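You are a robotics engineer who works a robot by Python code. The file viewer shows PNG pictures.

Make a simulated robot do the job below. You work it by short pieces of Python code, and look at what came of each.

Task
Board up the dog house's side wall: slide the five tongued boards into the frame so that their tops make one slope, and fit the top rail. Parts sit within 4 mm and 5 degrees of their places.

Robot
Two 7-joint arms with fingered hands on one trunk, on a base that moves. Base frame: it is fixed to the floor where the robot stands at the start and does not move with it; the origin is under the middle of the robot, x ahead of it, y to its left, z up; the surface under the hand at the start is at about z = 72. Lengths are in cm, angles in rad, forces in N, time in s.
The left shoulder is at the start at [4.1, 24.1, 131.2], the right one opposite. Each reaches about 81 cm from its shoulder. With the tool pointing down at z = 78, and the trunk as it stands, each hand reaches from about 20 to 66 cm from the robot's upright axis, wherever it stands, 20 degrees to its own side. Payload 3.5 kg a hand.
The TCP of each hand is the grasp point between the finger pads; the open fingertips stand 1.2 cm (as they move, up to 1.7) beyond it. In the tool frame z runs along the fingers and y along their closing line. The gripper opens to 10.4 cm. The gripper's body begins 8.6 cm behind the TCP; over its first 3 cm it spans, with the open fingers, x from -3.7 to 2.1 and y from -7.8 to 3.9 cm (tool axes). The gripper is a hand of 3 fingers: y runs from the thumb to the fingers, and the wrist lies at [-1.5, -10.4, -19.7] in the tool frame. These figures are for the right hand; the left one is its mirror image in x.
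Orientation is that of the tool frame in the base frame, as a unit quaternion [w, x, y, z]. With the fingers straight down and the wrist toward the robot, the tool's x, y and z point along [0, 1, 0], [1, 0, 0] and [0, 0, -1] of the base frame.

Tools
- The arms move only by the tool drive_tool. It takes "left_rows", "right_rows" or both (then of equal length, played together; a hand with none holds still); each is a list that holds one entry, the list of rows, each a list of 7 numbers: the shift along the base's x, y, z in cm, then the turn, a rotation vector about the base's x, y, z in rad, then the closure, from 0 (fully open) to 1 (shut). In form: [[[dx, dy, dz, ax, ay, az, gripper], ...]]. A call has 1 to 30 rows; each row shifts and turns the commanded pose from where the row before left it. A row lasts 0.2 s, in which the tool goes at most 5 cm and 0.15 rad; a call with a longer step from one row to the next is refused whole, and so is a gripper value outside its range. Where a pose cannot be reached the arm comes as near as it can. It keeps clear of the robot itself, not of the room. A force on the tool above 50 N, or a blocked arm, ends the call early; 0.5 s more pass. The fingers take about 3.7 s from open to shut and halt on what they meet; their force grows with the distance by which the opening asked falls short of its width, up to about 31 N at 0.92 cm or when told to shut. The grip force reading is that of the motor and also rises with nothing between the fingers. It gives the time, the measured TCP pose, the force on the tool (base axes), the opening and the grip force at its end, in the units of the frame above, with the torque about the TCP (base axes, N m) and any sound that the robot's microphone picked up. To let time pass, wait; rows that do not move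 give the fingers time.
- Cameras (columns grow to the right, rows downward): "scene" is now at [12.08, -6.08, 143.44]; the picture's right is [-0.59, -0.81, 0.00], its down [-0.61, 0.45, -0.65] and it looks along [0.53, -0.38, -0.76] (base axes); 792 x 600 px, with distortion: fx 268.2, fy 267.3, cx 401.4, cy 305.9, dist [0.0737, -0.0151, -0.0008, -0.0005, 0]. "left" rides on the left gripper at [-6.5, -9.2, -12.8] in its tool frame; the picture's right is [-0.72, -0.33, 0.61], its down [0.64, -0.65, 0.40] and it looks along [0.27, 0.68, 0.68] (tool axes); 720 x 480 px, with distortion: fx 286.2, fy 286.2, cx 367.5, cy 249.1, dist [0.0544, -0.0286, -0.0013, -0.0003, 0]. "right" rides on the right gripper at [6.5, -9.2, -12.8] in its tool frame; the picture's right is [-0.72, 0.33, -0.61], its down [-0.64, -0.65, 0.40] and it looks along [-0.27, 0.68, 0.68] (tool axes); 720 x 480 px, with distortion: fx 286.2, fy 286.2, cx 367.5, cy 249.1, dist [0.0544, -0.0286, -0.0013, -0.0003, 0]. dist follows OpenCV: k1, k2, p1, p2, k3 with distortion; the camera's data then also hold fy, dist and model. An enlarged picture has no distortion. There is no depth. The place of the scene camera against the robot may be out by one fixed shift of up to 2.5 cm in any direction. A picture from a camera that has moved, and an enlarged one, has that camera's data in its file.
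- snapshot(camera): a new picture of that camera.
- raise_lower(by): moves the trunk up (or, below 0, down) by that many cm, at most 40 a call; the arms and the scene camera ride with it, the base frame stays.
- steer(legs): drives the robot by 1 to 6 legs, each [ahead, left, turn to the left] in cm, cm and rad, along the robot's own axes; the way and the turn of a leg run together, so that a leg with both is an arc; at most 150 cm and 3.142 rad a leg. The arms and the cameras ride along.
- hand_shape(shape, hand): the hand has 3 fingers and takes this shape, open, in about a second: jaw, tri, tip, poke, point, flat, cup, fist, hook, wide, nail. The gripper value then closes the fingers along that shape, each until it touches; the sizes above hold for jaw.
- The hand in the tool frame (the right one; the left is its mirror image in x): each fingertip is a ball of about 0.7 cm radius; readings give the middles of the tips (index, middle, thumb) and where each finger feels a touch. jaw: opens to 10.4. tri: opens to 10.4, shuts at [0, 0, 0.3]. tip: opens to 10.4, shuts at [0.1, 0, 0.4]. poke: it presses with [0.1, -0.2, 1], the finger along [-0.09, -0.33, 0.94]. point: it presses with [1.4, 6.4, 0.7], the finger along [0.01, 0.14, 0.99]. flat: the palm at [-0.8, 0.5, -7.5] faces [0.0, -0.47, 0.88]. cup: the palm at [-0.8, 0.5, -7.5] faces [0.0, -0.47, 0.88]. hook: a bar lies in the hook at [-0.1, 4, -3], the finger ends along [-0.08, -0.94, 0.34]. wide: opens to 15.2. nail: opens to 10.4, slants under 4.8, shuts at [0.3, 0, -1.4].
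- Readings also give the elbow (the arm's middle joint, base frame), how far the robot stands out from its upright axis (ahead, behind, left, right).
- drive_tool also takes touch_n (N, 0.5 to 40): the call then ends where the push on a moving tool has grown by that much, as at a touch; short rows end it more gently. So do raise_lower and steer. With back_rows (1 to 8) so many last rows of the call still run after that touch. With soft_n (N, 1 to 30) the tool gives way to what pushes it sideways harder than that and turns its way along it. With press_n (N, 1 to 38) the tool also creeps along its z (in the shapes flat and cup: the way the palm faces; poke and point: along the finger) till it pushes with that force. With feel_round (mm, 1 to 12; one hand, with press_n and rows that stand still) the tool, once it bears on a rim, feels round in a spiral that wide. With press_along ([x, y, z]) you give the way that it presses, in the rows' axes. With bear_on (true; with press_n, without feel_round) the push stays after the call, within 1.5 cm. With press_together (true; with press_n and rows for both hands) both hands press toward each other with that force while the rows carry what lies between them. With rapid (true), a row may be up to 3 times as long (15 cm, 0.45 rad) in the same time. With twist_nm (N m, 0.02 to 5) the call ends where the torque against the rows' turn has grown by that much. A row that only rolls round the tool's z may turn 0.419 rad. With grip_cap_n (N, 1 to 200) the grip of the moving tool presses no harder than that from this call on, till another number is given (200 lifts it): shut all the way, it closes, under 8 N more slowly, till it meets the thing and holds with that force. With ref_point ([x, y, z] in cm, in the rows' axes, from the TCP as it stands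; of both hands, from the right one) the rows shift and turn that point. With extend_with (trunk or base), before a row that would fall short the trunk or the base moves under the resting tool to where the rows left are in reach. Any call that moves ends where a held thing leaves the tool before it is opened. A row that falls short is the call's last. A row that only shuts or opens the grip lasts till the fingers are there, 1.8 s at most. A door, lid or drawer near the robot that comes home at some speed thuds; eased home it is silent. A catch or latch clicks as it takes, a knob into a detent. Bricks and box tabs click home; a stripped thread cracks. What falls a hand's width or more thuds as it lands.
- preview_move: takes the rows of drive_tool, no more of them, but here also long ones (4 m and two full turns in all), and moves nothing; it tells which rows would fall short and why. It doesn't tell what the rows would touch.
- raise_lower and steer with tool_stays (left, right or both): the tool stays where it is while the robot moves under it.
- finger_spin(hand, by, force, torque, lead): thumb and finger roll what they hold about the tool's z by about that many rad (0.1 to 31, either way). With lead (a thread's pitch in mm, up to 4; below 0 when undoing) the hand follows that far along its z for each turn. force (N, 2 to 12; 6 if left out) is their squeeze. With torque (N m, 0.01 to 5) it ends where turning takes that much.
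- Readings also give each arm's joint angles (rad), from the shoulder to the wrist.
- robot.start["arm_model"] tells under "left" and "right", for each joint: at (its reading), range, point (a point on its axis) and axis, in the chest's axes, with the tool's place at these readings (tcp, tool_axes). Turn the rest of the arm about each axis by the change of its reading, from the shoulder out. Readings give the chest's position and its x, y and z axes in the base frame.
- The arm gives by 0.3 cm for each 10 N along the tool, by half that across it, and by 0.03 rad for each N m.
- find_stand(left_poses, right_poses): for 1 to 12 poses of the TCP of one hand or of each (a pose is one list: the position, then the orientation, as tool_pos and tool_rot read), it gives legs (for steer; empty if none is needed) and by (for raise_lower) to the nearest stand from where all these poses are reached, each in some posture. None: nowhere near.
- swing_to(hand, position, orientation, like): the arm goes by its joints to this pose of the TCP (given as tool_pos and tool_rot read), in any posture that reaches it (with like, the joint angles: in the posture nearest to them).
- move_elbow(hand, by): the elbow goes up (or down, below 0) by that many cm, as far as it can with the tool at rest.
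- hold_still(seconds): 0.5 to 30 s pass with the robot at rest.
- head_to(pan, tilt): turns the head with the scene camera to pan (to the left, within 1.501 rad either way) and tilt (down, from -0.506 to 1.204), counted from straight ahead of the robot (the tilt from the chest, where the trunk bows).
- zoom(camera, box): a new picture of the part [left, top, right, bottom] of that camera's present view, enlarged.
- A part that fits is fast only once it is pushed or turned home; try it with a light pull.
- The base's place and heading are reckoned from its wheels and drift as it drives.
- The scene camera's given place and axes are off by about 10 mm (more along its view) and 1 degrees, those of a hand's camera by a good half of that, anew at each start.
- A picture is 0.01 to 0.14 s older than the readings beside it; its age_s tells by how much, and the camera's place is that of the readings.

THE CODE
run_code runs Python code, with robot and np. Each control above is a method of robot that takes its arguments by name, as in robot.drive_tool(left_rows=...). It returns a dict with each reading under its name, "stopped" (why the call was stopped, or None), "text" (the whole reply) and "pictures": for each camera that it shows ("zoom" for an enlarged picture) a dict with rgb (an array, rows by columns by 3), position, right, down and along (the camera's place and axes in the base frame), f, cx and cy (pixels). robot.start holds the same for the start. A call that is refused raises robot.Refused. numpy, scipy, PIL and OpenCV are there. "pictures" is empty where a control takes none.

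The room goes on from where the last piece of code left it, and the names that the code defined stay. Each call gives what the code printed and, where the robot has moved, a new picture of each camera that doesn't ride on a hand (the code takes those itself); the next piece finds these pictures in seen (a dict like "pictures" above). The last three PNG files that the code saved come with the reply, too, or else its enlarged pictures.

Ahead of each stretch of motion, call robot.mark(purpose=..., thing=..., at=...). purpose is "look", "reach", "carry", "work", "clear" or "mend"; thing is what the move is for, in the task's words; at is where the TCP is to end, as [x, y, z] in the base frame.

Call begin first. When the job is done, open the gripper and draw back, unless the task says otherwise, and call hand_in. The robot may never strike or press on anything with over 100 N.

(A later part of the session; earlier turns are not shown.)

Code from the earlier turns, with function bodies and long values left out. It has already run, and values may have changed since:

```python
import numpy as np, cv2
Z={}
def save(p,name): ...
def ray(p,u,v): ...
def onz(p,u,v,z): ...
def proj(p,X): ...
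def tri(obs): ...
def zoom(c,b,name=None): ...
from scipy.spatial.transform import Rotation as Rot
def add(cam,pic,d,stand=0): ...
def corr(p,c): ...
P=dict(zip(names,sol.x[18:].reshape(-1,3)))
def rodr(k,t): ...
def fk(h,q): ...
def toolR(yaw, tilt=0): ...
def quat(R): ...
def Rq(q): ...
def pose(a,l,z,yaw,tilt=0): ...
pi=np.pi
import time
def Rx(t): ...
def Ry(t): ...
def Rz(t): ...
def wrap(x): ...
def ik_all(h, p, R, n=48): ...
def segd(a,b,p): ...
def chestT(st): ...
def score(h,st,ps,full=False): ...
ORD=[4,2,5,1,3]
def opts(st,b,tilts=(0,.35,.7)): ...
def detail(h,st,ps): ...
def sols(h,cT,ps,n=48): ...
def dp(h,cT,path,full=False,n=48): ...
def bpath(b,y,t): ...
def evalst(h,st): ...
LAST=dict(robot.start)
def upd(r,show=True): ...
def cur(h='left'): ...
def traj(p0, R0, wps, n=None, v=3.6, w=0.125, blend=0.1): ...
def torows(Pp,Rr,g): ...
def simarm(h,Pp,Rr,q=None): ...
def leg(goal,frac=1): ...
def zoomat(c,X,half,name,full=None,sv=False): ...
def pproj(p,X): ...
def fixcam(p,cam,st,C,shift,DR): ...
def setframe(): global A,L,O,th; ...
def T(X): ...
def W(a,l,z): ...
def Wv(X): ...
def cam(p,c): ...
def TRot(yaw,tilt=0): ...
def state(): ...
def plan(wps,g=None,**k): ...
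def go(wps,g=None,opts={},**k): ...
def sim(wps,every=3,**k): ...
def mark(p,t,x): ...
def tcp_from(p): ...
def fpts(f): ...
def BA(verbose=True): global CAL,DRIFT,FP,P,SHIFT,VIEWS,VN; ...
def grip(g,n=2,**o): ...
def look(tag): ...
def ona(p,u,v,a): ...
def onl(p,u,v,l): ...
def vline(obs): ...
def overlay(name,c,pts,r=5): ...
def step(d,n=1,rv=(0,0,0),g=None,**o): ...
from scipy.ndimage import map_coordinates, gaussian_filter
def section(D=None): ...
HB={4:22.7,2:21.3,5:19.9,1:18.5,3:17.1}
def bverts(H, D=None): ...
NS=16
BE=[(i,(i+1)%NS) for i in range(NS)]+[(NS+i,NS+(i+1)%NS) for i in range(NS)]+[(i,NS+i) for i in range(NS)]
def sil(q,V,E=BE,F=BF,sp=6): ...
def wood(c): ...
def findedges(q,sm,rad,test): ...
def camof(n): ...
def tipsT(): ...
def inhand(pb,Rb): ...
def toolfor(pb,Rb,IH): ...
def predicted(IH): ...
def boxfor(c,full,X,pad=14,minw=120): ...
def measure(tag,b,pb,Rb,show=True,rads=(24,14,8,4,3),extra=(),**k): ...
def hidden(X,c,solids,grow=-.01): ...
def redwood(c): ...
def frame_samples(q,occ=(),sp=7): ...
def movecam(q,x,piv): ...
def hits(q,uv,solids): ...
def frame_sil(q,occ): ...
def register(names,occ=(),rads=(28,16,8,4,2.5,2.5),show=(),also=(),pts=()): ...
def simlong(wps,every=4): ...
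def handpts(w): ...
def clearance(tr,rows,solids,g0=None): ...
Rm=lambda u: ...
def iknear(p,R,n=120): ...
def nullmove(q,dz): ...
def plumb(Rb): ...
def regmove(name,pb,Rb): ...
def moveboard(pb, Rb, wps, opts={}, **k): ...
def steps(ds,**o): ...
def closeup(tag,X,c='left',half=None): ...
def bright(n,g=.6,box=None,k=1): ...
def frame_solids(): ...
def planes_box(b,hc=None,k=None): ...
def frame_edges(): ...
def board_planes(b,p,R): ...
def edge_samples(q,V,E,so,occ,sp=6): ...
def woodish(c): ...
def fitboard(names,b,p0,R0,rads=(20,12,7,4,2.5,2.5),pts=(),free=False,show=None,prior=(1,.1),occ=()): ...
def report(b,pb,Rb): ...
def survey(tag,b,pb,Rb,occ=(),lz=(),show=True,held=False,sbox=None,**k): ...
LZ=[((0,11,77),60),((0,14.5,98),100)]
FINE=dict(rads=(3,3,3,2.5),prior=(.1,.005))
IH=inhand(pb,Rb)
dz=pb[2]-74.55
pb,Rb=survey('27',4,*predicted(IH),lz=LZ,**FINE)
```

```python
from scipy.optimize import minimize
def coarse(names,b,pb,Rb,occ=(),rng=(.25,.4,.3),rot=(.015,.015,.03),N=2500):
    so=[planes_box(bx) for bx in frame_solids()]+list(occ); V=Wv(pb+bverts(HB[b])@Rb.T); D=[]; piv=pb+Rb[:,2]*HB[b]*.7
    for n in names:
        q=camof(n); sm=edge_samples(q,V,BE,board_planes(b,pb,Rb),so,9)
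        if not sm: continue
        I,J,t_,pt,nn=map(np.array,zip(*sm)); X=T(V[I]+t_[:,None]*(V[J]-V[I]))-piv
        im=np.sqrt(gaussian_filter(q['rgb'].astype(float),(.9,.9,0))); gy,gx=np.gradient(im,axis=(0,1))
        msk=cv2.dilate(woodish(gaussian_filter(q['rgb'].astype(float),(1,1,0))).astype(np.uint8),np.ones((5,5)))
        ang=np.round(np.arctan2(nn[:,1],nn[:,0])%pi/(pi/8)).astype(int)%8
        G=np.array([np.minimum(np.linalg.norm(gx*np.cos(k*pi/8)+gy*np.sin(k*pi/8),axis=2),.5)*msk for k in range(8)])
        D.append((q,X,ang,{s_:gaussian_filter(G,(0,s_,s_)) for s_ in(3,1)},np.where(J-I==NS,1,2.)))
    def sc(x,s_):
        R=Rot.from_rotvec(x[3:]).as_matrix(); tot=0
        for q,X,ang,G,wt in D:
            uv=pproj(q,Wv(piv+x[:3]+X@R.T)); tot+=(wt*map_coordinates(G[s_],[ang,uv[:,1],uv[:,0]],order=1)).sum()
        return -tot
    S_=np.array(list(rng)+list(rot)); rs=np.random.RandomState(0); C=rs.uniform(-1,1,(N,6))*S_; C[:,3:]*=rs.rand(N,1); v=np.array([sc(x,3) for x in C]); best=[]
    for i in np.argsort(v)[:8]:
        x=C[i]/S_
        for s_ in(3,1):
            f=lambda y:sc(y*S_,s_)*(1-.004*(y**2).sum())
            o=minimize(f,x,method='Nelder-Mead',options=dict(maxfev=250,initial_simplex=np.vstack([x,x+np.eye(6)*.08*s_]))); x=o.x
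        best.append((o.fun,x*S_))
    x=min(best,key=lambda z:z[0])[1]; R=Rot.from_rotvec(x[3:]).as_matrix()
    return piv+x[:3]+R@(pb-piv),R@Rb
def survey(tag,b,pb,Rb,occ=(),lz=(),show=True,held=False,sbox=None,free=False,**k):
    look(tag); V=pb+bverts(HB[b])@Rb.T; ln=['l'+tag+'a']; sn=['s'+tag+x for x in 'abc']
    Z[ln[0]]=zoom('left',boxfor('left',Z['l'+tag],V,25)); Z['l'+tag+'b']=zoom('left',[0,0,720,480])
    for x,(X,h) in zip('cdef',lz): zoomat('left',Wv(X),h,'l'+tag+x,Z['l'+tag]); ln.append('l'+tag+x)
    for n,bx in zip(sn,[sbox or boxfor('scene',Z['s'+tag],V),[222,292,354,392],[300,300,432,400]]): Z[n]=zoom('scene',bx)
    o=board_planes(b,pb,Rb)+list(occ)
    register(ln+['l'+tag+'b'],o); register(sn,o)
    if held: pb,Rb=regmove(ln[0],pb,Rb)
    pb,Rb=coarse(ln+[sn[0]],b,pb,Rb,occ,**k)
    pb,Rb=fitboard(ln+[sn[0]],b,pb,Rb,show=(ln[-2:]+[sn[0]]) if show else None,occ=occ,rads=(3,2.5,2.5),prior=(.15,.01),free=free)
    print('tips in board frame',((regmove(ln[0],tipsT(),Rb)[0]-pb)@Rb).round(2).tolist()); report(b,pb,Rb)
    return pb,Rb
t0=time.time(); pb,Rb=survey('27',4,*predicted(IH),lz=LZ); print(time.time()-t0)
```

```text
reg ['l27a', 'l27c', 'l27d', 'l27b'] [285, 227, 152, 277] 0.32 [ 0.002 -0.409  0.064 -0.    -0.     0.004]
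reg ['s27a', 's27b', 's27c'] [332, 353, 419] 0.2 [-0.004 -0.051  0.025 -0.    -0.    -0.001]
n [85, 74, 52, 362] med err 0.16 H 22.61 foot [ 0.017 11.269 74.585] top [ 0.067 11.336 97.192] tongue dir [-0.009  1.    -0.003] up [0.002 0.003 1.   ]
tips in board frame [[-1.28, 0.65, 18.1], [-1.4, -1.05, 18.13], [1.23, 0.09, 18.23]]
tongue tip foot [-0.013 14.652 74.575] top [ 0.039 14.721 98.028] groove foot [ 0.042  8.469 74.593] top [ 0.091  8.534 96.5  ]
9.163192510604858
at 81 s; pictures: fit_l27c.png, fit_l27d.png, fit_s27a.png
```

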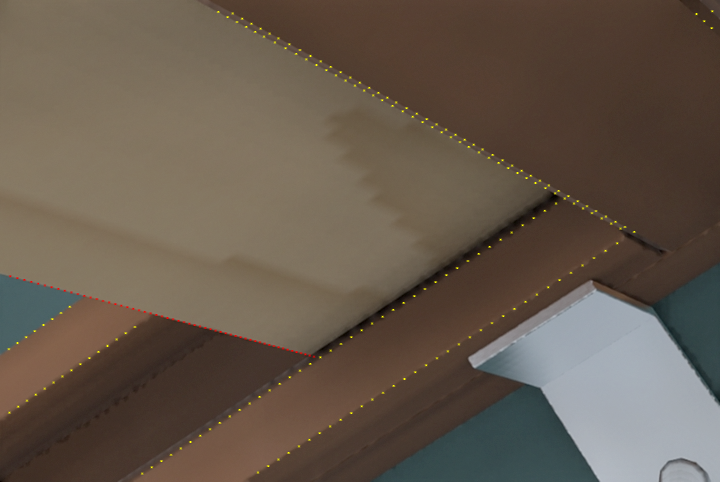

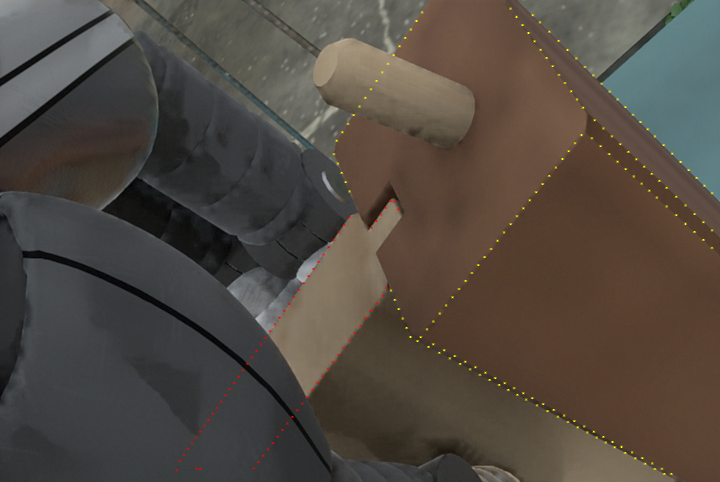

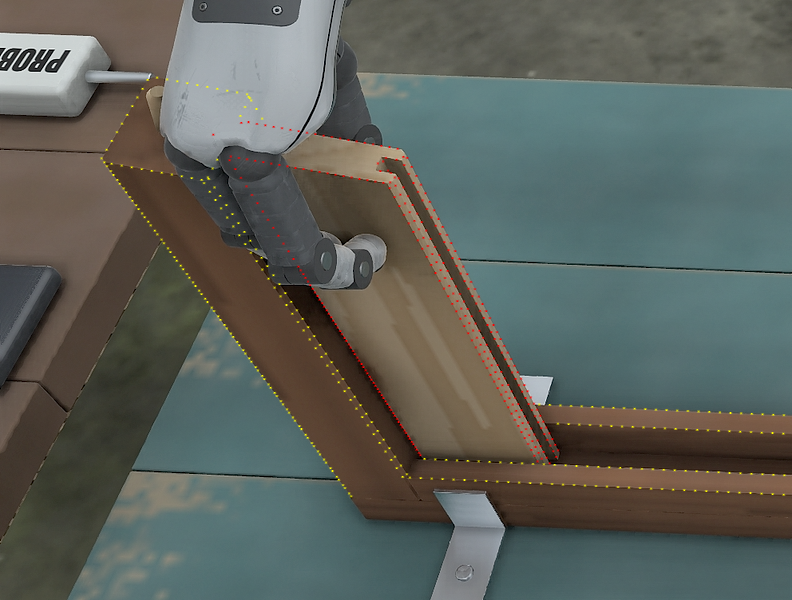

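```python
r=steps([(0,.1,0)]*4+[(0,0,0)],touch_n=5)
pb,Rb=survey('28',4,pb,Rb,lz=LZ,show=False)
PL={4:(pb,Rb)}
RK={}
for b in (1,2,3,5):
    tt=T(P['b%dt'%b]); gg=(T(P['b%dgl'%b])+T(P['b%dgr'%b]))/2; y=(tt-gg)*[1,1,0]; y/=np.linalg.norm(y); c=(tt+gg)/2-y*.29
    RK[b]=(np.array([c[0],c[1],c[2]-.07-HB[b]]),np.array([np.cross(y,[0,0,1]),y,[0,0,1]]).T); print(b,RK[b][0],y,c[2])
def obstacles(skip=()):
    o=[planes_box(b) for b in frame_solids()]+[planes_box((-.4,.4,15.2,16.5,95,100.3)),planes_box((-.4,.4,-16.7,-15.4,89,92.3)),planes_box((-3.1,3.1,-46.5,-22,72,77.3))]
    for d in (RK,PL):
        for b in d:
            if b not in skip: o+=board_planes(b,*d[b])
    return o
t=T(cur()[0]); R_0=cur()[1]; Rk=TRot(-pi/2)
wp=[(t+[0,-.4,3],R_0),(t+[0,-3,6.5],R_0),((0,-14,101),TRot(-2.3)),((0,-27,100.5),TRot(-1.62)),((.05,-29.4,98.2),Rk)]
sim(wp,blend=.04); print(clearance(*plan(wp,g=.65,blend=.04),obstacles(),.65))
```

```text
t 82.2 stop stopped in row 5 (left hand): the force on the tool changed by as much as was asked; the commanded pose now lies on the row's line, as far along as the tool got | tcp [-0.248 11.859 93.03 ] y [-1.     0.008 -0.002] z [ 0.002 -0.011 -1.   ] 
 F [-0.384 -2.566 -0.6  ] M [ 0.009  0.035 -0.01 ] w 0.96 gf 11.9 tips [[-0.6, 1.04, 0.4], [1.1, 1.13, 0.37], [-0.07, -1.48, 0.29]] 
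 q [0.764, 1.278, -1.066, 1.307, 1.758, -1.751, -2.642] elbow [-14.  21. 123.] chest [12.91, -28.19, 131.16]
 touch [[-0.55, 0.61, 0.36], [1.17, 0.51, 0.38], [0.08, -1.04, 0.27]] mean F None None
reg ['l28a', 'l28c', 'l28d', 'l28b'] [285, 232, 128, 277] 0.32 [-0.177 -0.402 -0.012 -0.001  0.001  0.002]
reg ['s28a', 's28b', 's28c'] [327, 346, 421] 0.19 [-0.006 -0.053  0.021 -0.    -0.    -0.001]
n [83, 75, 48, 332] med err 0.14 H 22.61 foot [-0.02  11.347 74.572] top [ 0.047 11.351 97.179] tongue dir [-0.002  1.    -0.   ] up [0.003 0.    1.   ]
tips in board frame [[-1.5, 0.68, 18.05], [-1.6, -1.02, 18.1], [1.02, 0.13, 18.18]]
tongue tip foot [-0.026 14.73  74.571] top [ 0.043 14.734 98.024] groove foot [-0.016  8.547 74.572] top [ 0.049  8.55  96.48 ]
1 [ -0.326 -24.248  73.643] [ 1.    -0.003  0.   ] 92.11997807379535
2 [  0.263 -29.254  73.646] [-1.     0.007  0.   ] 94.92368647049824
3 [  0.252 -34.195  73.66 ] [-1.     0.003  0.   ] 90.7377514130651
5 [  0.255 -44.139  73.66 ] [-1.     0.011  0.   ] 93.53694043121087
[-0.2 11.9 93. ] [ 0.76  1.28 -1.07  1.31  1.76 -1.75 -2.64] [-13.  21. 123.] 0.0
[-0.2  9.  98.9] [ 0.86  1.31 -1.02  1.45  1.81 -1.87 -2.49] [-13.  22. 125.] 0.0
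[ -0.1  -0.3 100.1] [ 0.91  1.2  -0.97  1.48  1.92 -1.75 -2.02] [-11.  19. 124.] 0.0
[ -0.   -9.8 100.7] [ 0.94  1.07 -0.96  1.53  1.91 -1.53 -1.56] [-10.  16. 122.] 0.0
[ -0.  -17.8 100.9] [ 0.97  0.97 -0.98  1.6   1.79 -1.28 -1.11] [ -9.  14. 121.] 0.0
[ -0.  -24.6 100.6] [ 0.99  0.88 -1.03  1.67  1.53 -1.08 -0.59] [ -9.  11. 120.] 0.0
[  0.  -29.4  98.2] [ 0.99  0.75 -1.08  1.62  1.31 -0.99 -0.32] [ -8.   7. 118.] 0.0
every row is in reach
left fingertips at the last pose, as now bent (base frame): [[55.0, -56.3, 97.9], [56.6, -56.8, 97.9], [56.4, -54.0, 98.0]]
[ 0.6 -0.5 -0.5  1.1  3.7  7.7 11.6 10.1  8.5  8.1  7.4  7.5  7.5  7.5  5.9  4.5  3.9  2.8  2.5]
at 82 s; pictures: scene, 322_zoom.png, 323_zoom.png, 324_zoom.png
```

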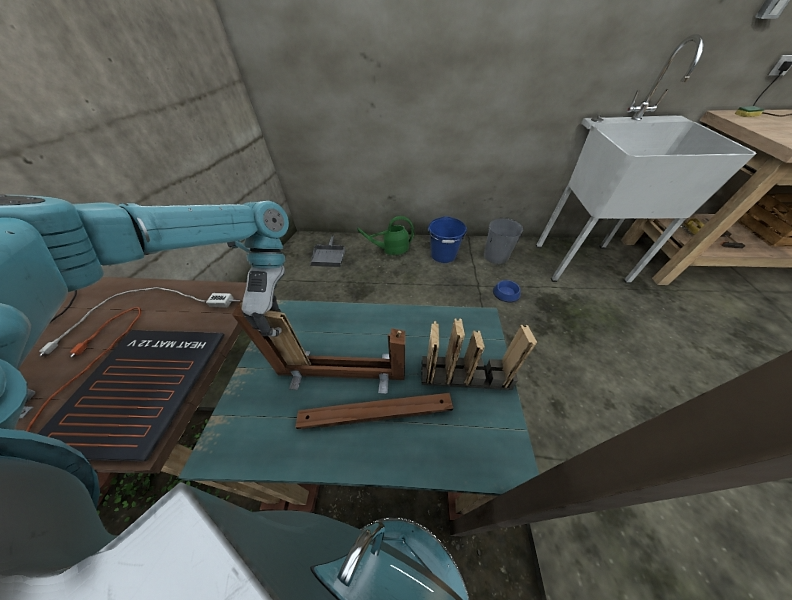

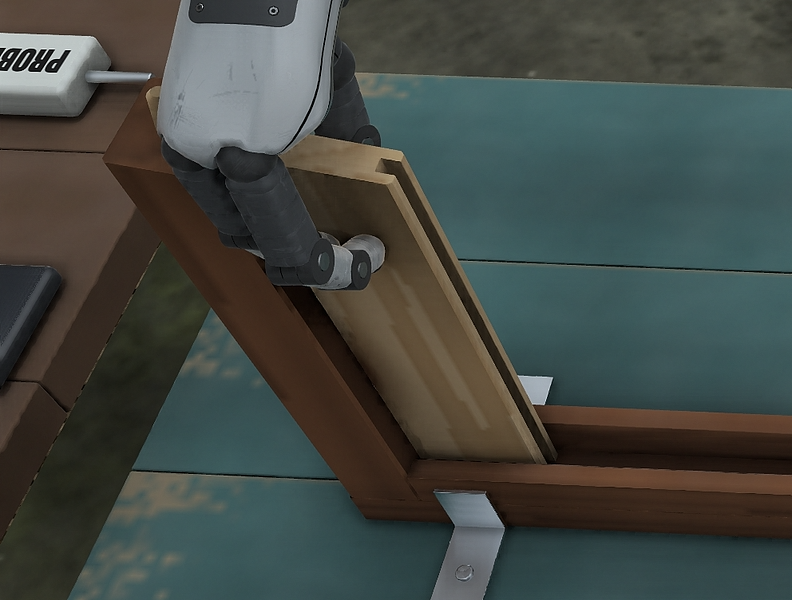

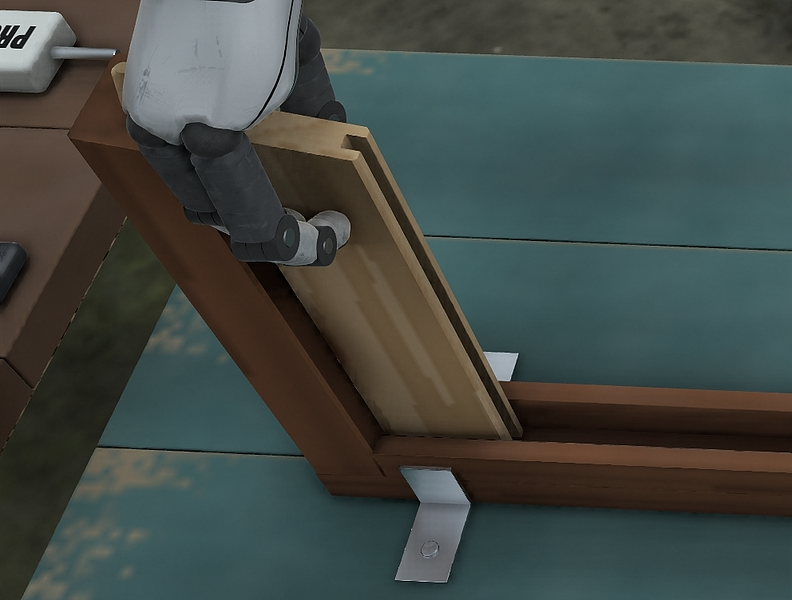

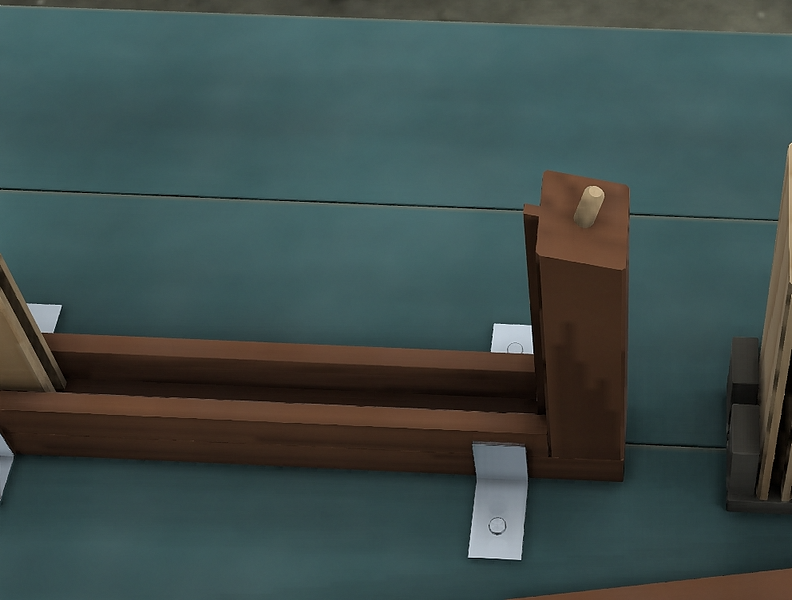

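```python
mark('clear','tallest board',t+[0,-3,6.5])
r=grip(.64,1)
mark('reach','second board',(0,-29.45,91.2))
wp=[(t+[0,-.6,3],R_0),(t+[0,-3,6.5],R_0),((0,-14,101),TRot(-2.3)),((0,-27,99.8),TRot(-1.62)),((0,-29.45,97.4),Rk)]
n=len(plan(wp,blend=.04)[1][0])
r=go(wp,np.r_[[.64]*8,np.linspace(.64,.715,n-8)],blend=.04)
def others(b): return sum([board_planes(k,*d[k]) for d in(RK,PL) for k in d if k!=b],[])+[planes_box((-3.0,3.0,-46.5,-22,72,77.3))]
def rackview(tag,b):
    # the board as the hand camera sees it: the hand's place against the board
    look(tag); pb,Rb=RK[b]; n='l'+tag+'a'; Z[n]=zoom('left',boxfor('left',Z['l'+tag],pb+bverts(HB[b])@Rb.T,20))
    p1,R1=coarse([n],b,pb,Rb,others(b),rng=(.4,.4,.4),rot=(.01,.01,.02)); p1,R1=fitboard([n],b,p1,R1,rads=(3,2.5,2.5),prior=(.2,.01),occ=others(b),show=[n])
    print('nominal top',pb+Rb[:,2]*HB[b],'tips',tipsT().round(2).tolist()); return p1,R1
pb,Rb=rackview('29',2)
```

```text
t 83.8 stop None | tcp [-0.195 11.951 93.04 ] y [-1.     0.008 -0.003] z [ 0.003 -0.01  -1.   ] 
 F [ 0.411  0.036 -0.1  ] M [ 0.013 -0.038  0.02 ] w 3.45 gf 0.2 tips [[-0.65, 2.5, 0.41], [1.13, 2.48, 0.43], [0.02, -2.68, 0.31]] 
 q [0.764, 1.279, -1.066, 1.306, 1.758, -1.751, -2.642] elbow [-14.  21. 123.] chest [12.92, -28.16, 131.16]
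t 87.8 stop None | tcp [ -0.25  -29.402  97.44 ] y [ 0.003 -1.    -0.002] z [-0.     0.002 -1.   ] 
 F [1.258 0.646 0.6  ] M [ 0.019 -0.025 -0.02 ] w 2.78 gf 0.0 tips [[-0.67, 2.24, 0.44], [1.1, 2.16, 0.33], [-0.03, -2.29, 0.4]] 
 q [0.983, 0.744, -1.093, 1.614, 1.304, -0.976, -0.321] elbow [ -8.   8. 118.] chest [12.91, -28.16, 131.17]
n [321] med err 0.11 H 21.21 foot [  0.381 -29.184  73.607] top [  0.365 -29.143  94.814] tongue dir [-1.     0.002 -0.001] up [-0.001  0.002  1.   ]
nominal top [  0.263 -29.254  94.854] tips [[-0.91, -31.64, 97.0], [0.86, -31.56, 97.11], [-0.29, -27.11, 97.04]]
at 88 s; pictures: scene, fit_l29a.png
```

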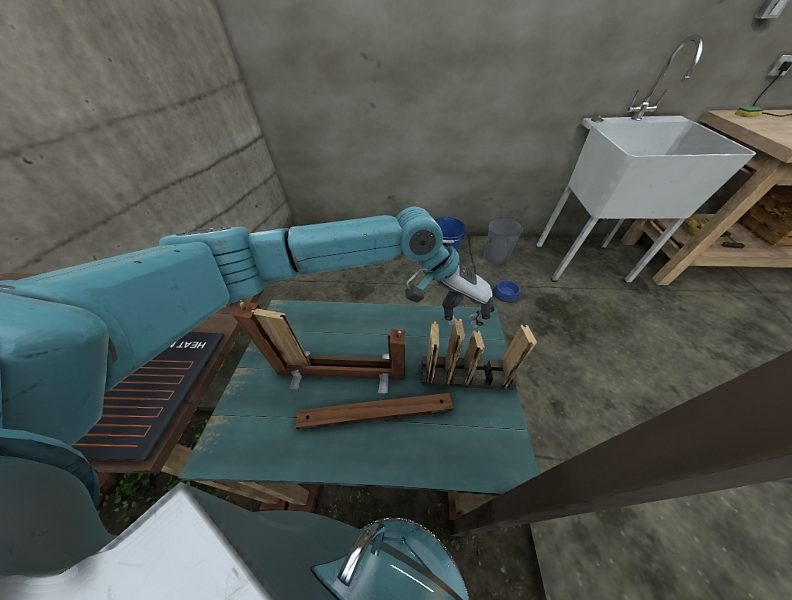

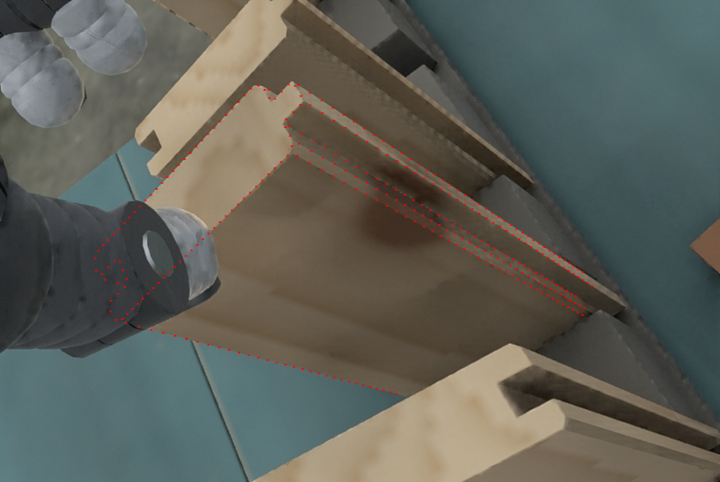

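```python
r=go([((.26,-29.35,96.3),Rk),((.26,-29.35,91.3),Rk)],v=1.5)
r=grip(1,2,grip_cap_n=12); print(r.get('left_touch'),r.get('left_mean force'))
assert len(r['left_touch'])==3 and LAST['left_grasp_force']>9
IH=inhand(pb,Rb)
mark('carry','second board',(-.2,6.3,92))
r=steps([(0,0,z) for z in(.15,.35,.6,.8,.9,.9,.8,.5,.3)])
def handview(tag,b,pb,Rb,**k):
    look(tag); n='l'+tag+'a'; Z[n]=zoom('left',boxfor('left',Z['l'+tag],pb+bverts(HB[b])@Rb.T,20))
    p1,R1=coarse([n],b,pb,Rb,others(b),rng=(.3,.3,.3),rot=(.025,.025,.04)); p1,R1=fitboard([n],b,p1,R1,rads=(3,2.5,2.5),prior=(.2,.01),occ=others(b),show=[n])
    print('tips in board frame',((tipsT()-p1)@R1).round(2).tolist()); return p1,R1
pb,Rb=handview('30',2,*predicted(IH)); zoomat('scene',W(0,-29,88),66,'s30a',Z['s30'],True);
```

```text
t 89.5 stop None | tcp [  0.565 -29.343  91.27 ] y [ 0.003 -1.     0.   ] z [ 0.  0. -1.] 
 F [-0.091 -0.349 -0.6  ] M [ 0.01  -0.028  0.01 ] w 2.78 gf 0.1 tips [[-0.67, 2.24, 0.44], [1.1, 2.16, 0.33], [-0.03, -2.29, 0.4]] 
 q [0.897, 0.684, -1.108, 1.459, 1.304, -0.867, -0.457] elbow [-10.   6. 115.] chest [12.91, -28.17, 131.17]
t 91.0 stop None | tcp [  0.581 -29.327  91.28 ] y [ 0.003 -1.     0.   ] z [ 0.  0. -1.] 
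 F [ 0.945  0.326 -0.7  ] M [-0.022  0.003  0.01 ] w 0.88 gf 12.3 tips [[-0.56, 1.17, 0.36], [0.93, 1.22, 0.38], [-0.03, -1.36, 0.27]] 
 q [0.897, 0.686, -1.108, 1.461, 1.302, -0.867, -0.457] elbow [-10.   7. 115.] chest [12.92, -28.16, 131.17]
[[-0.62, 0.64, 0.37], [0.92, 0.6, 0.42], [0.05, -0.94, 0.26]] [-0.03, 0.11, -0.04]
t 93.2 stop None | tcp [  0.619 -29.345  96.63 ] y [ 0.003 -1.     0.   ] z [ 0.  0. -1.] 
 F [-0.007  0.632 -1.1  ] M [-0.035  0.009 -0.01 ] w 0.86 gf 12.6 tips [[-0.6, 1.12, 0.43], [0.93, 1.22, 0.38], [-0.03, -1.36, 0.27]] 
 q [0.963, 0.731, -1.077, 1.574, 1.307, -0.97, -0.363] elbow [ -9.   7. 117.] chest [12.92, -28.16, 131.17]
 touch [[-0.59, 0.74, 0.38], [1.04, 0.77, 0.42], [0.0, -0.88, 0.33]] mean F None None
n [447] med err 0.13 H 21.21 foot [  0.604 -29.014  78.775] top [  0.136 -29.35   99.974] tongue dir [-1.     0.01  -0.022] up [-0.022 -0.016  1.   ]
tips in board frame [[-1.18, 0.19, 17.45], [-1.26, -1.35, 17.47], [1.31, -0.36, 17.56]]
at 93 s; pictures: scene, fit_l30a.png, s30a.png
```

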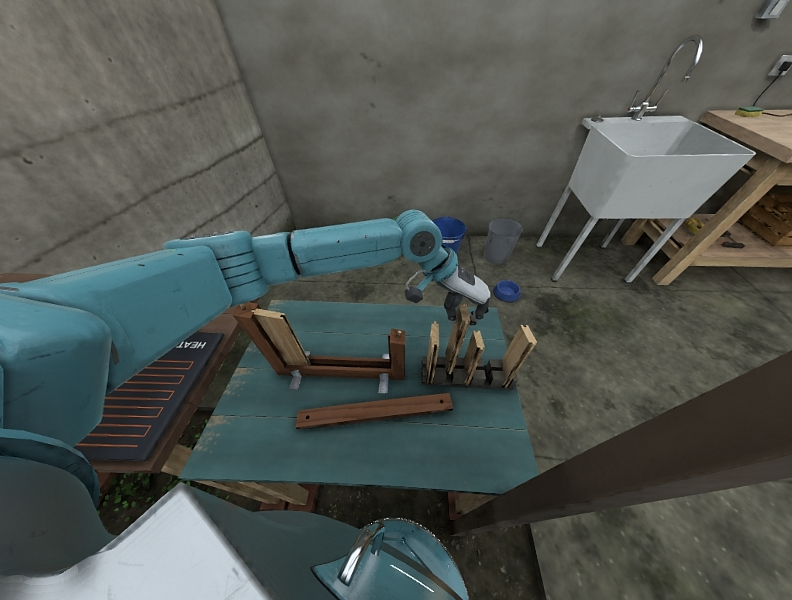

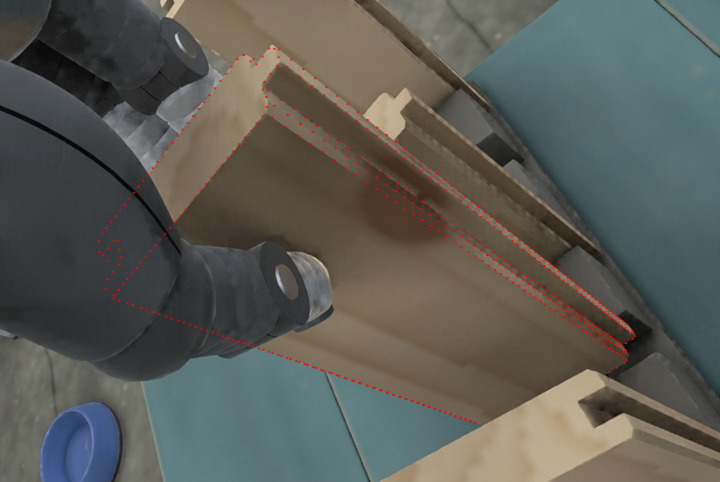

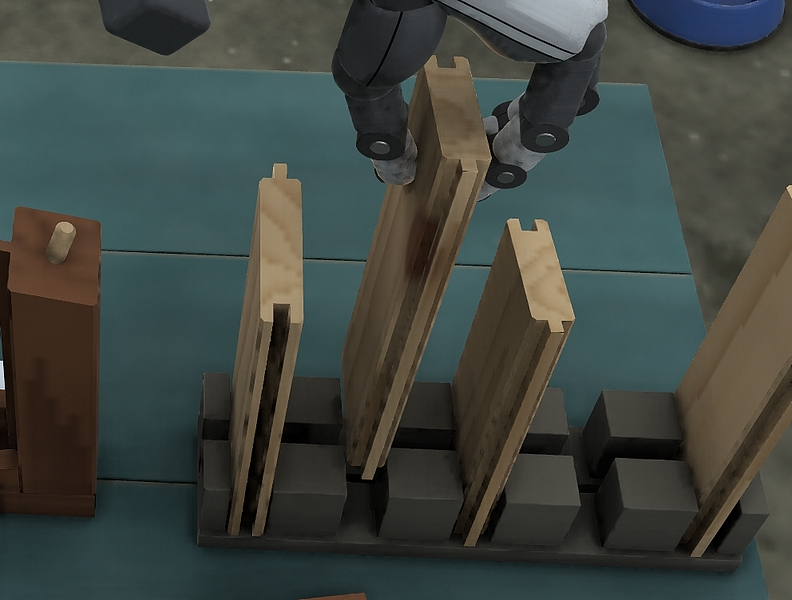

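```python
def bclear(tr,IH,b,solids):
    V=bverts(HB[b]); V=np.vstack([V[:16]+u*(V[16:]-V[:16]) for u in np.linspace(0,1,8)]); out=[]
    for p,R in zip(tr[0],tr[1].as_matrix()):
        X=T(p+(IH[0]+V@IH[1].T)@R.T); out.append(min(np.maximum(X@pl[:,:3].T-pl[:,3],0).max(1).min() for pl in solids))
    return np.round(out,1)
IH=inhand(pb,Rb); Rf=TRot(-pi+.005)
wp=[((-7,-29.3,96.7),Rk),((-9,-27.5,96.7),Rk),((-8.6,-18,96.5),TRot(-2.05)),((-5.5,-8,96.2),TRot(-2.6)),((-1.2,0,95.9),TRot(-3.03)),((-.2,4.2,95.7),Rf)]
K=dict(v=1.75,w=.11,blend=.025); tr,rows=plan(wp,**K); print(len(rows[0]),bclear(tr,IH,2,obstacles([2])))
r=go(wp,**K); print(r.get('left_touch'))
pb,Rb=handview('31',2,*predicted(IH))
pb,Rb=survey('31',2,pb,Rb,occ=others(2),held=True)
```

```text
27 [1.4 1.4 1.4 1.5 1.6 1.6 2.  2.9 2.9 2.8 2.7 2.7 2.7 3.3 2.9 2.5 2.1 1.8 1.7 1.6 1.6 1.4 1.3 1.3 1.2 1.1 1.1 0.5]
t 99.1 stop None | tcp [-0.25   4.082 95.68 ] y [-1.     0.004  0.001] z [-0.001 -0.002 -1.   ] 
 F [ 0.15   0.792 -1.2  ] M [ 0.013 -0.006 -0.02 ] w 0.68 gf 11.9 tips [[-0.6, 1.12, 0.43], [1.17, 1.16, 0.38], [-0.05, -1.39, 0.41]] 
 q [0.923, 1.182, -1.126, 1.407, 1.787, -1.801, -2.405] elbow [-11.  18. 123.] chest [12.94, -28.16, 131.26]
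[[-0.56, 0.78, 0.4], [1.2, 0.74, 0.43], [-0.02, -0.93, 0.39]]
n [494] med err 0.12 H 21.21 foot [ 0.138  4.275 77.826] top [-0.081  4.523 99.031] tongue dir [ 0.009  1.    -0.012] up [-0.01   0.012  1.   ]
tips in board frame [[-1.33, 0.19, 17.44], [-1.36, -1.58, 17.48], [1.19, -0.34, 17.43]]
reg ['l31a', 'l31b'] [96, 301] 0.29 [-0.114 -0.371  0.037 -0.    -0.     0.002]
reg ['s31a', 's31b', 's31c'] [367, 342, 375] 0.22 [-0.013 -0.037  0.008 -0.    -0.    -0.001]
n [463, 430] med err 0.27 H 21.21 foot [ 0.05   3.863 77.876] top [-0.164  4.126 99.081] tongue dir [ 0.005  1.    -0.012] up [-0.01   0.012  1.   ]
tips in board frame [[-1.34, 0.2, 17.43], [-1.37, -1.57, 17.46], [1.17, -0.34, 17.42]]
tongue tip foot [ 0.067  7.246 77.834] top [-0.157  7.519 99.884] groove foot [ 0.036  1.063 77.911] top [-0.171  1.318 98.415]
at 99 s; pictures: scene, fit_l31a.png, fit_s31a.png
```

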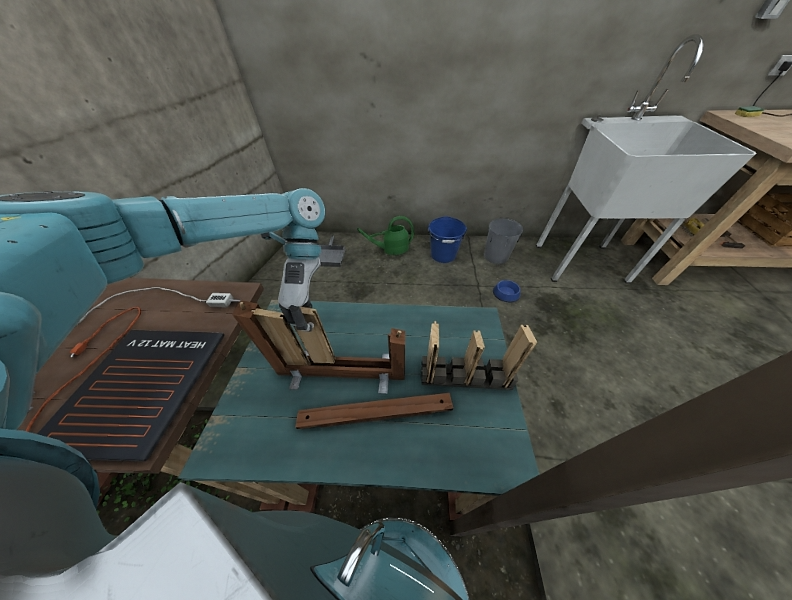

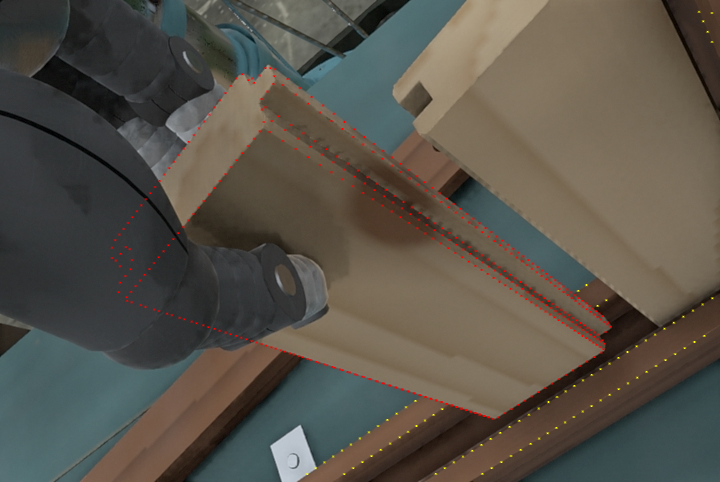

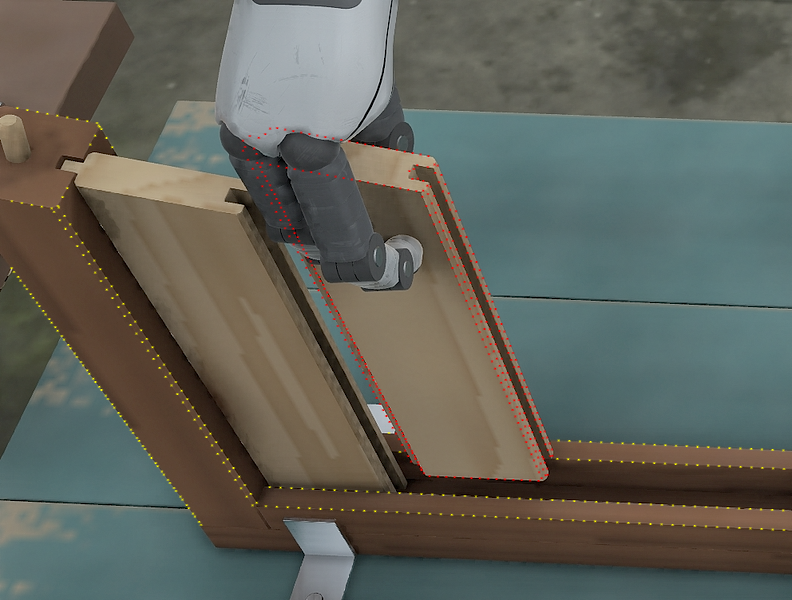

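```python
def neighbour(tag,b,held,hp,extra=()):
    o=sum([board_planes(k,*PL[k]) for k in PL if k!=b],[])+board_planes(held,*hp); ns=['l'+tag+'a','l'+tag+'b','s'+tag+'a']+list(extra)
    p1,R1=coarse(ns,b,*PL[b],o,rng=(.12,.12,.05),rot=(.004,.006,.02),N=600); PL[b]=fitboard(ns,b,p1,R1,rads=(3,2.5,2.5),prior=(.15,.01),occ=o); report(b,*PL[b])
neighbour('31',4,2,(pb,Rb))
ga=PL[4][0][0]-2.8*PL[4][1][0,1]; lean=PL[4][1][0,2]; print(ga,lean)
assert abs(ga)<.15
Rt_=Ry(lean)@Rx(-.008)
r,IH=moveboard(pb,Rb,[((ga,4.45,77.0),Rt_),((ga,4.65,75.15),Rt_)],v=.5,opts=dict(touch_n=3))
LZ=[((0,6,77),60),((0,8.5,96),90)]
pb,Rb=survey('32',2,*predicted(IH),occ=others(2),lz=LZ); neighbour('32',4,2,(pb,Rb),['l32c','l32d'])
```

```text
n [142, 101, 353] med err 0.22 H 22.61 foot [-0.036 11.338 74.553] top [-0.003 11.363 97.16 ] tongue dir [-0.003  1.    -0.001] up [0.001 0.001 1.   ]
tongue tip foot [-0.046 14.721 74.549] top [-0.011 14.747 98.002] groove foot [-0.027  8.538 74.556] top [ 0.005  8.562 96.463]
-0.027419063512225478 0.0014598515357291534
t 101.1 stop None | tcp [-0.151  4.962 92.94 ] y [-1.    -0.002  0.014] z [-0.014  0.005 -1.   ] 
 F [-1.05  0.59 -1.1 ] M [ 0.013 -0.006 -0.02 ] w 0.7 gf 12.0 tips [[-0.6, 1.12, 0.43], [1.03, 1.2, 0.52], [0.0, -1.33, 0.35]] 
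 q [0.883, 1.148, -1.14, 1.326, 1.763, -1.766, -2.459] elbow [-11.  18. 122.] chest [12.94, -28.16, 131.26]
reg ['l32a', 'l32c', 'l32d', 'l32b'] [102, 128, 0, 304] 0.4 [-0.149 -0.417 -0.035  0.     0.     0.001]
reg ['s32a', 's32b', 's32c'] [372, 350, 379] 0.23 [-0.017 -0.05   0.008 -0.    -0.    -0.001]
n [335, 378, 225, 369] med err 0.24 H 21.21 foot [ 0.032  5.092 75.188] top [-0.132  4.868 96.393] tongue dir [-0.     1.     0.011] up [-0.008 -0.011  1.   ]
tips in board frame [[-1.33, 0.23, 17.32], [-1.4, -1.4, 17.24], [1.13, -0.37, 17.35]]
tongue tip foot [ 0.032  8.475 75.223] top [-0.139  8.242 97.275] groove foot [ 0.033  2.292 75.158] top [-0.127  2.076 95.664]
n [150, 119, 247, 96, 194] med err 0.25 H 22.61 foot [-0.028 11.353 74.561] top [-0.004 11.364 97.169] tongue dir [-0.004  1.    -0.   ] up [0.001 0.    1.   ]
tongue tip foot [-0.043 14.736 74.56 ] top [-0.017 14.747 98.013] groove foot [-0.016  8.553 74.563] top [ 0.007  8.563 96.47 ]
at 101 s; pictures: scene, fit_l32c.png, fit_l32d.png, fit_s32a.png
```

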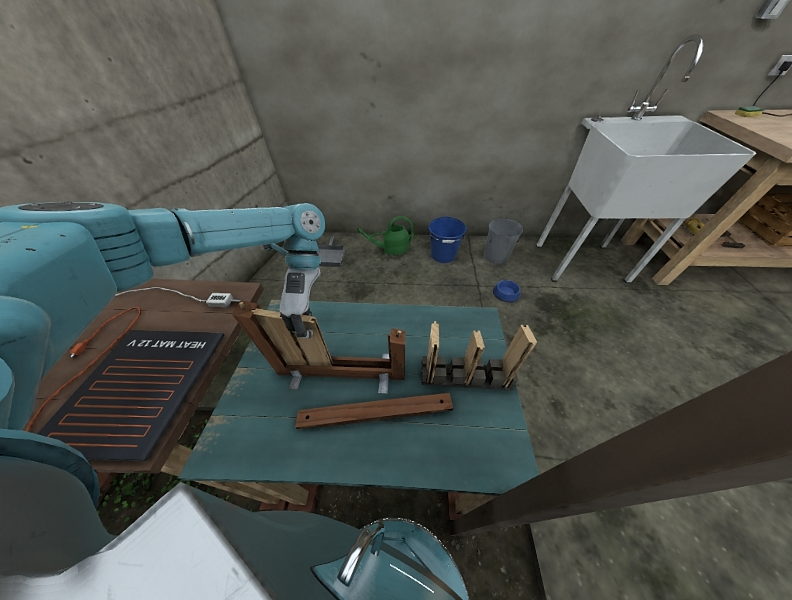

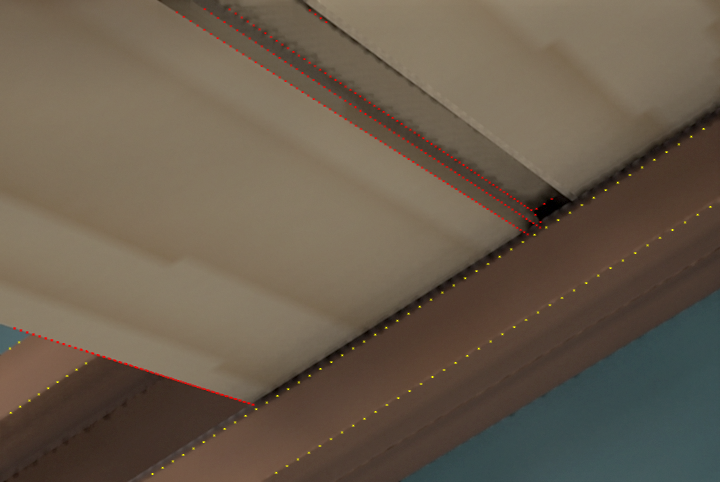

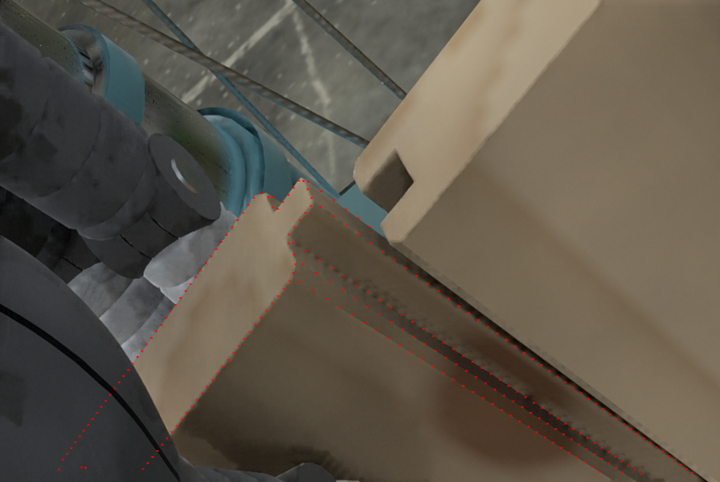

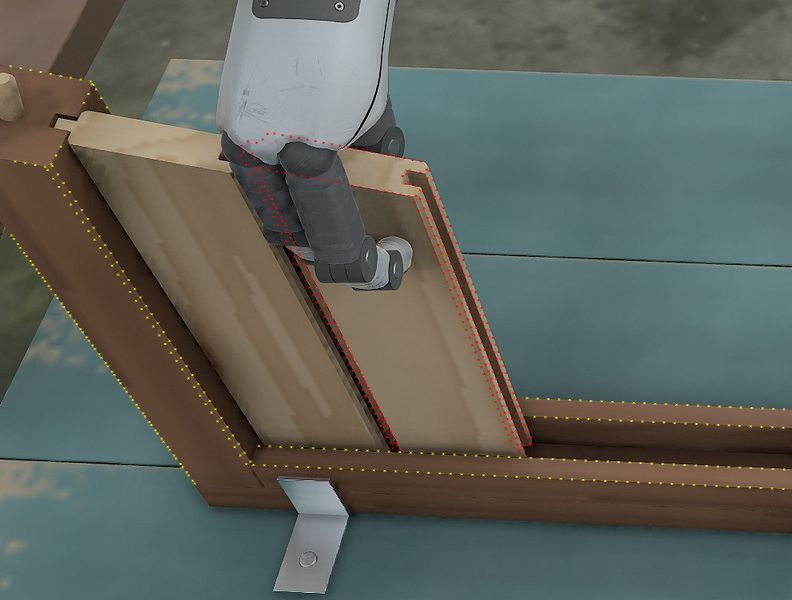

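```python
IH=inhand(pb,Rb)
r=steps([(.06,0,0,0,.003,0),(.05,0,0,0,.003,0),(0,.1,0),(0,.15,0),(0,.15,0),(0,.15,0),(0,.12,0),(0,.1,0),(0,0,0),(0,0,0)],touch_n=5)
pb,Rb=survey('33',2,*predicted(IH),occ=others(2),lz=LZ,rot=(.02,.015,.02)); neighbour('33',4,2,(pb,Rb),['l33c','l33d'])
```

```text
t 103.5 stop stopped in row 9 (left hand): the force on the tool changed by as much as was asked; the commanded pose now lies on the row's line, as far along as the tool got | tcp [-0.015  5.242 92.92 ] y [-1.     0.     0.022] z [-0.022  0.001 -1.   ] 
 F [ 0.024 -2.213 -1.1  ] M [ 0.006  0.013 -0.01 ] w 0.69 gf 12.0 tips [[-0.6, 1.12, 0.43], [1.03, 1.2, 0.52], [0.1, -1.38, 0.3]] 
 q [0.881, 1.145, -1.136, 1.306, 1.765, -1.778, -2.482] elbow [-11.  18. 122.] chest [12.93, -28.19, 131.26]
 touch [[-0.63, 0.74, 0.45], [1.1, 0.68, 0.56], [0.11, -0.9, 0.31]] mean F None None
reg ['l33a', 'l33c', 'l33d', 'l33b'] [111, 128, 0, 314] 0.41 [-0.05  -0.385  0.14  -0.     0.002  0.002]
reg ['s33a', 's33b', 's33c'] [373, 358, 381] 0.2 [-0.011 -0.05   0.014 -0.    -0.    -0.001]
n [271, 302, 194, 369] med err 0.19 H 21.21 foot [-0.034  5.156 75.165] top [ 0.053  5.196 96.372] tongue dir [ 0.019  1.    -0.002] up [0.004 0.002 1.   ]
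tips in board frame [[-1.25, 0.21, 17.51], [-1.3, -1.42, 17.42], [1.27, -0.44, 17.59]]
tongue tip foot [ 0.03   8.538 75.159] top [ 0.121  8.58  97.211] groove foot [-0.087  2.356 75.171] top [-0.002  2.395 95.678]
n [163, 120, 204, 88, 194] med err 0.25 H 22.61 foot [-0.056 11.335 74.562] top [ 0.005 11.379 97.169] tongue dir [-0.005  1.    -0.002] up [0.003 0.002 1.   ]
tongue tip foot [-0.072 14.718 74.555] top [-0.01  14.764 98.008] groove foot [-0.042  8.535 74.567] top [ 0.016  8.578 96.475]
at 103 s; pictures: scene, fit_l33c.png, fit_l33d.png, fit_s33a.png
```

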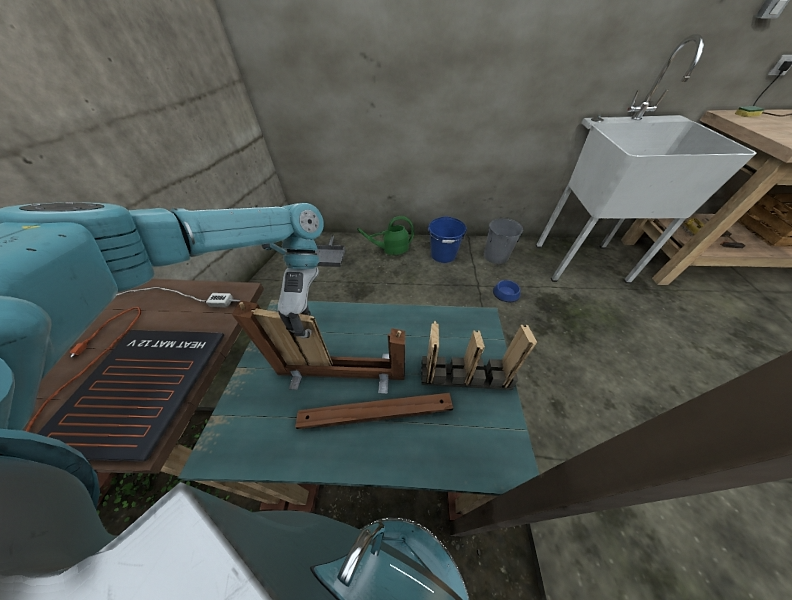

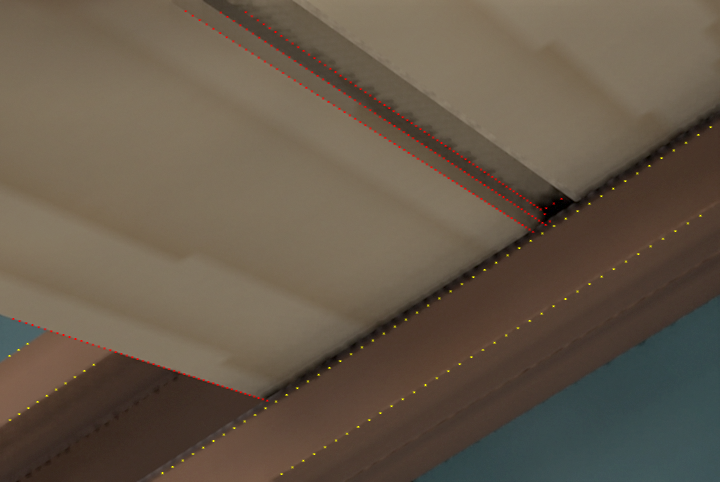

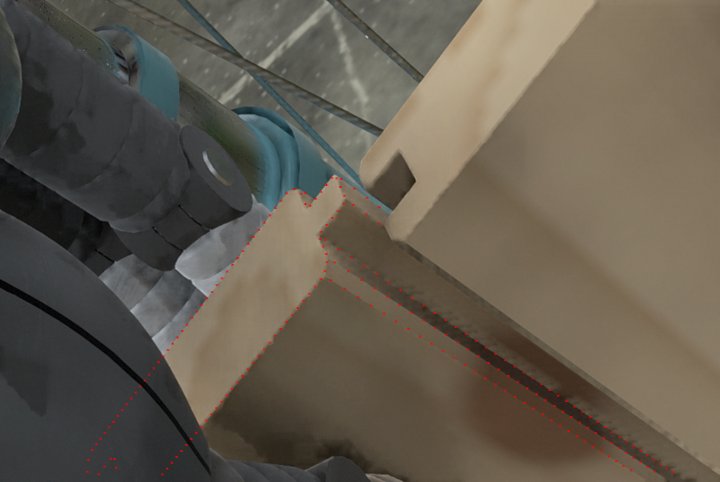

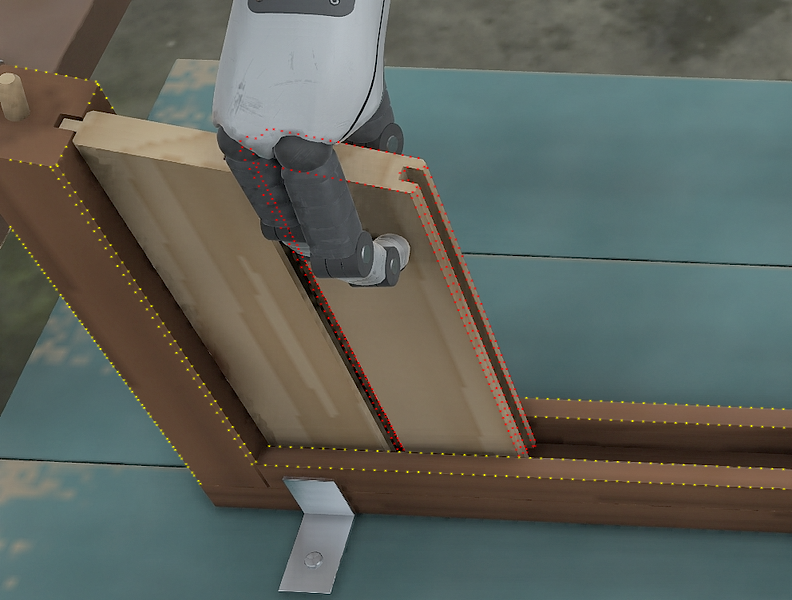

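```python
IH=inhand(pb,Rb)
r=steps([(-.03,-.1,0),(-.04,0,0),(-.03,0,0),(-.01,.1,0),(-.01,.12,0),(0,.12,0),(0,.12,0),(0,.1,0),(0,0,0),(0,0,0)],touch_n=5)
pb,Rb=survey('34',2,*predicted(IH),occ=others(2),lz=LZ,rot=(.02,.015,.02)); neighbour('34',4,2,(pb,Rb),['l34c','l34d'])
```

```text
t 105.6 stop None | tcp [-0.179  5.778 93.01 ] y [-1.    -0.002  0.022] z [-0.022  0.001 -1.   ] 
 F [-0.502 -0.385 -1.6  ] M [0.022 0.029 0.03 ] w 0.71 gf 11.8 tips [[-0.61, 1.15, 0.42], [1.03, 1.2, 0.52], [-0.06, -1.37, 0.3]] 
 q [0.874, 1.159, -1.134, 1.316, 1.766, -1.773, -2.487] elbow [-12.  18. 122.] chest [12.94, -28.17, 131.26]
 touch [[-0.57, 0.67, 0.33], [1.09, 0.67, 0.42], [0.02, -0.9, 0.38]] mean F [-0.283 -1.018 -1.15 ] None
reg ['l34a', 'l34c', 'l34d', 'l34b'] [120, 146, 0, 297] 0.38 [-0.011 -0.303  0.02  -0.001  0.001  0.001]
reg ['s34a', 's34b', 's34c'] [366, 343, 367] 0.2 [-0.009 -0.046  0.015 -0.    -0.    -0.001]
n [214, 220, 135, 324] med err 0.16 H 21.21 foot [-0.07   5.719 75.204] top [-0.135  5.742 96.411] tongue dir [-0.011  1.    -0.001] up [-0.003  0.001  1.   ]
tips in board frame [[-1.22, 0.32, 17.45], [-1.29, -1.32, 17.35], [1.29, -0.25, 17.51]]
tongue tip foot [-0.106  9.102 75.2  ] top [-0.174  9.126 97.253] groove foot [-0.039  2.919 75.207] top [-0.103  2.941 95.714]
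n [136, 97, 139, 12, 140] med err 0.28 H 22.61 foot [-0.054 11.297 74.562] top [-0.085 11.356 97.169] tongue dir [ 0.014  1.    -0.003] up [-0.001  0.003  1.   ]
tongue tip foot [-0.008 14.68  74.553] top [-0.04  14.741 98.006] groove foot [-0.092  8.497 74.569] top [-0.122  8.554 96.476]
at 106 s; pictures: scene, fit_l34c.png, fit_l34d.png, fit_s34a.png
```

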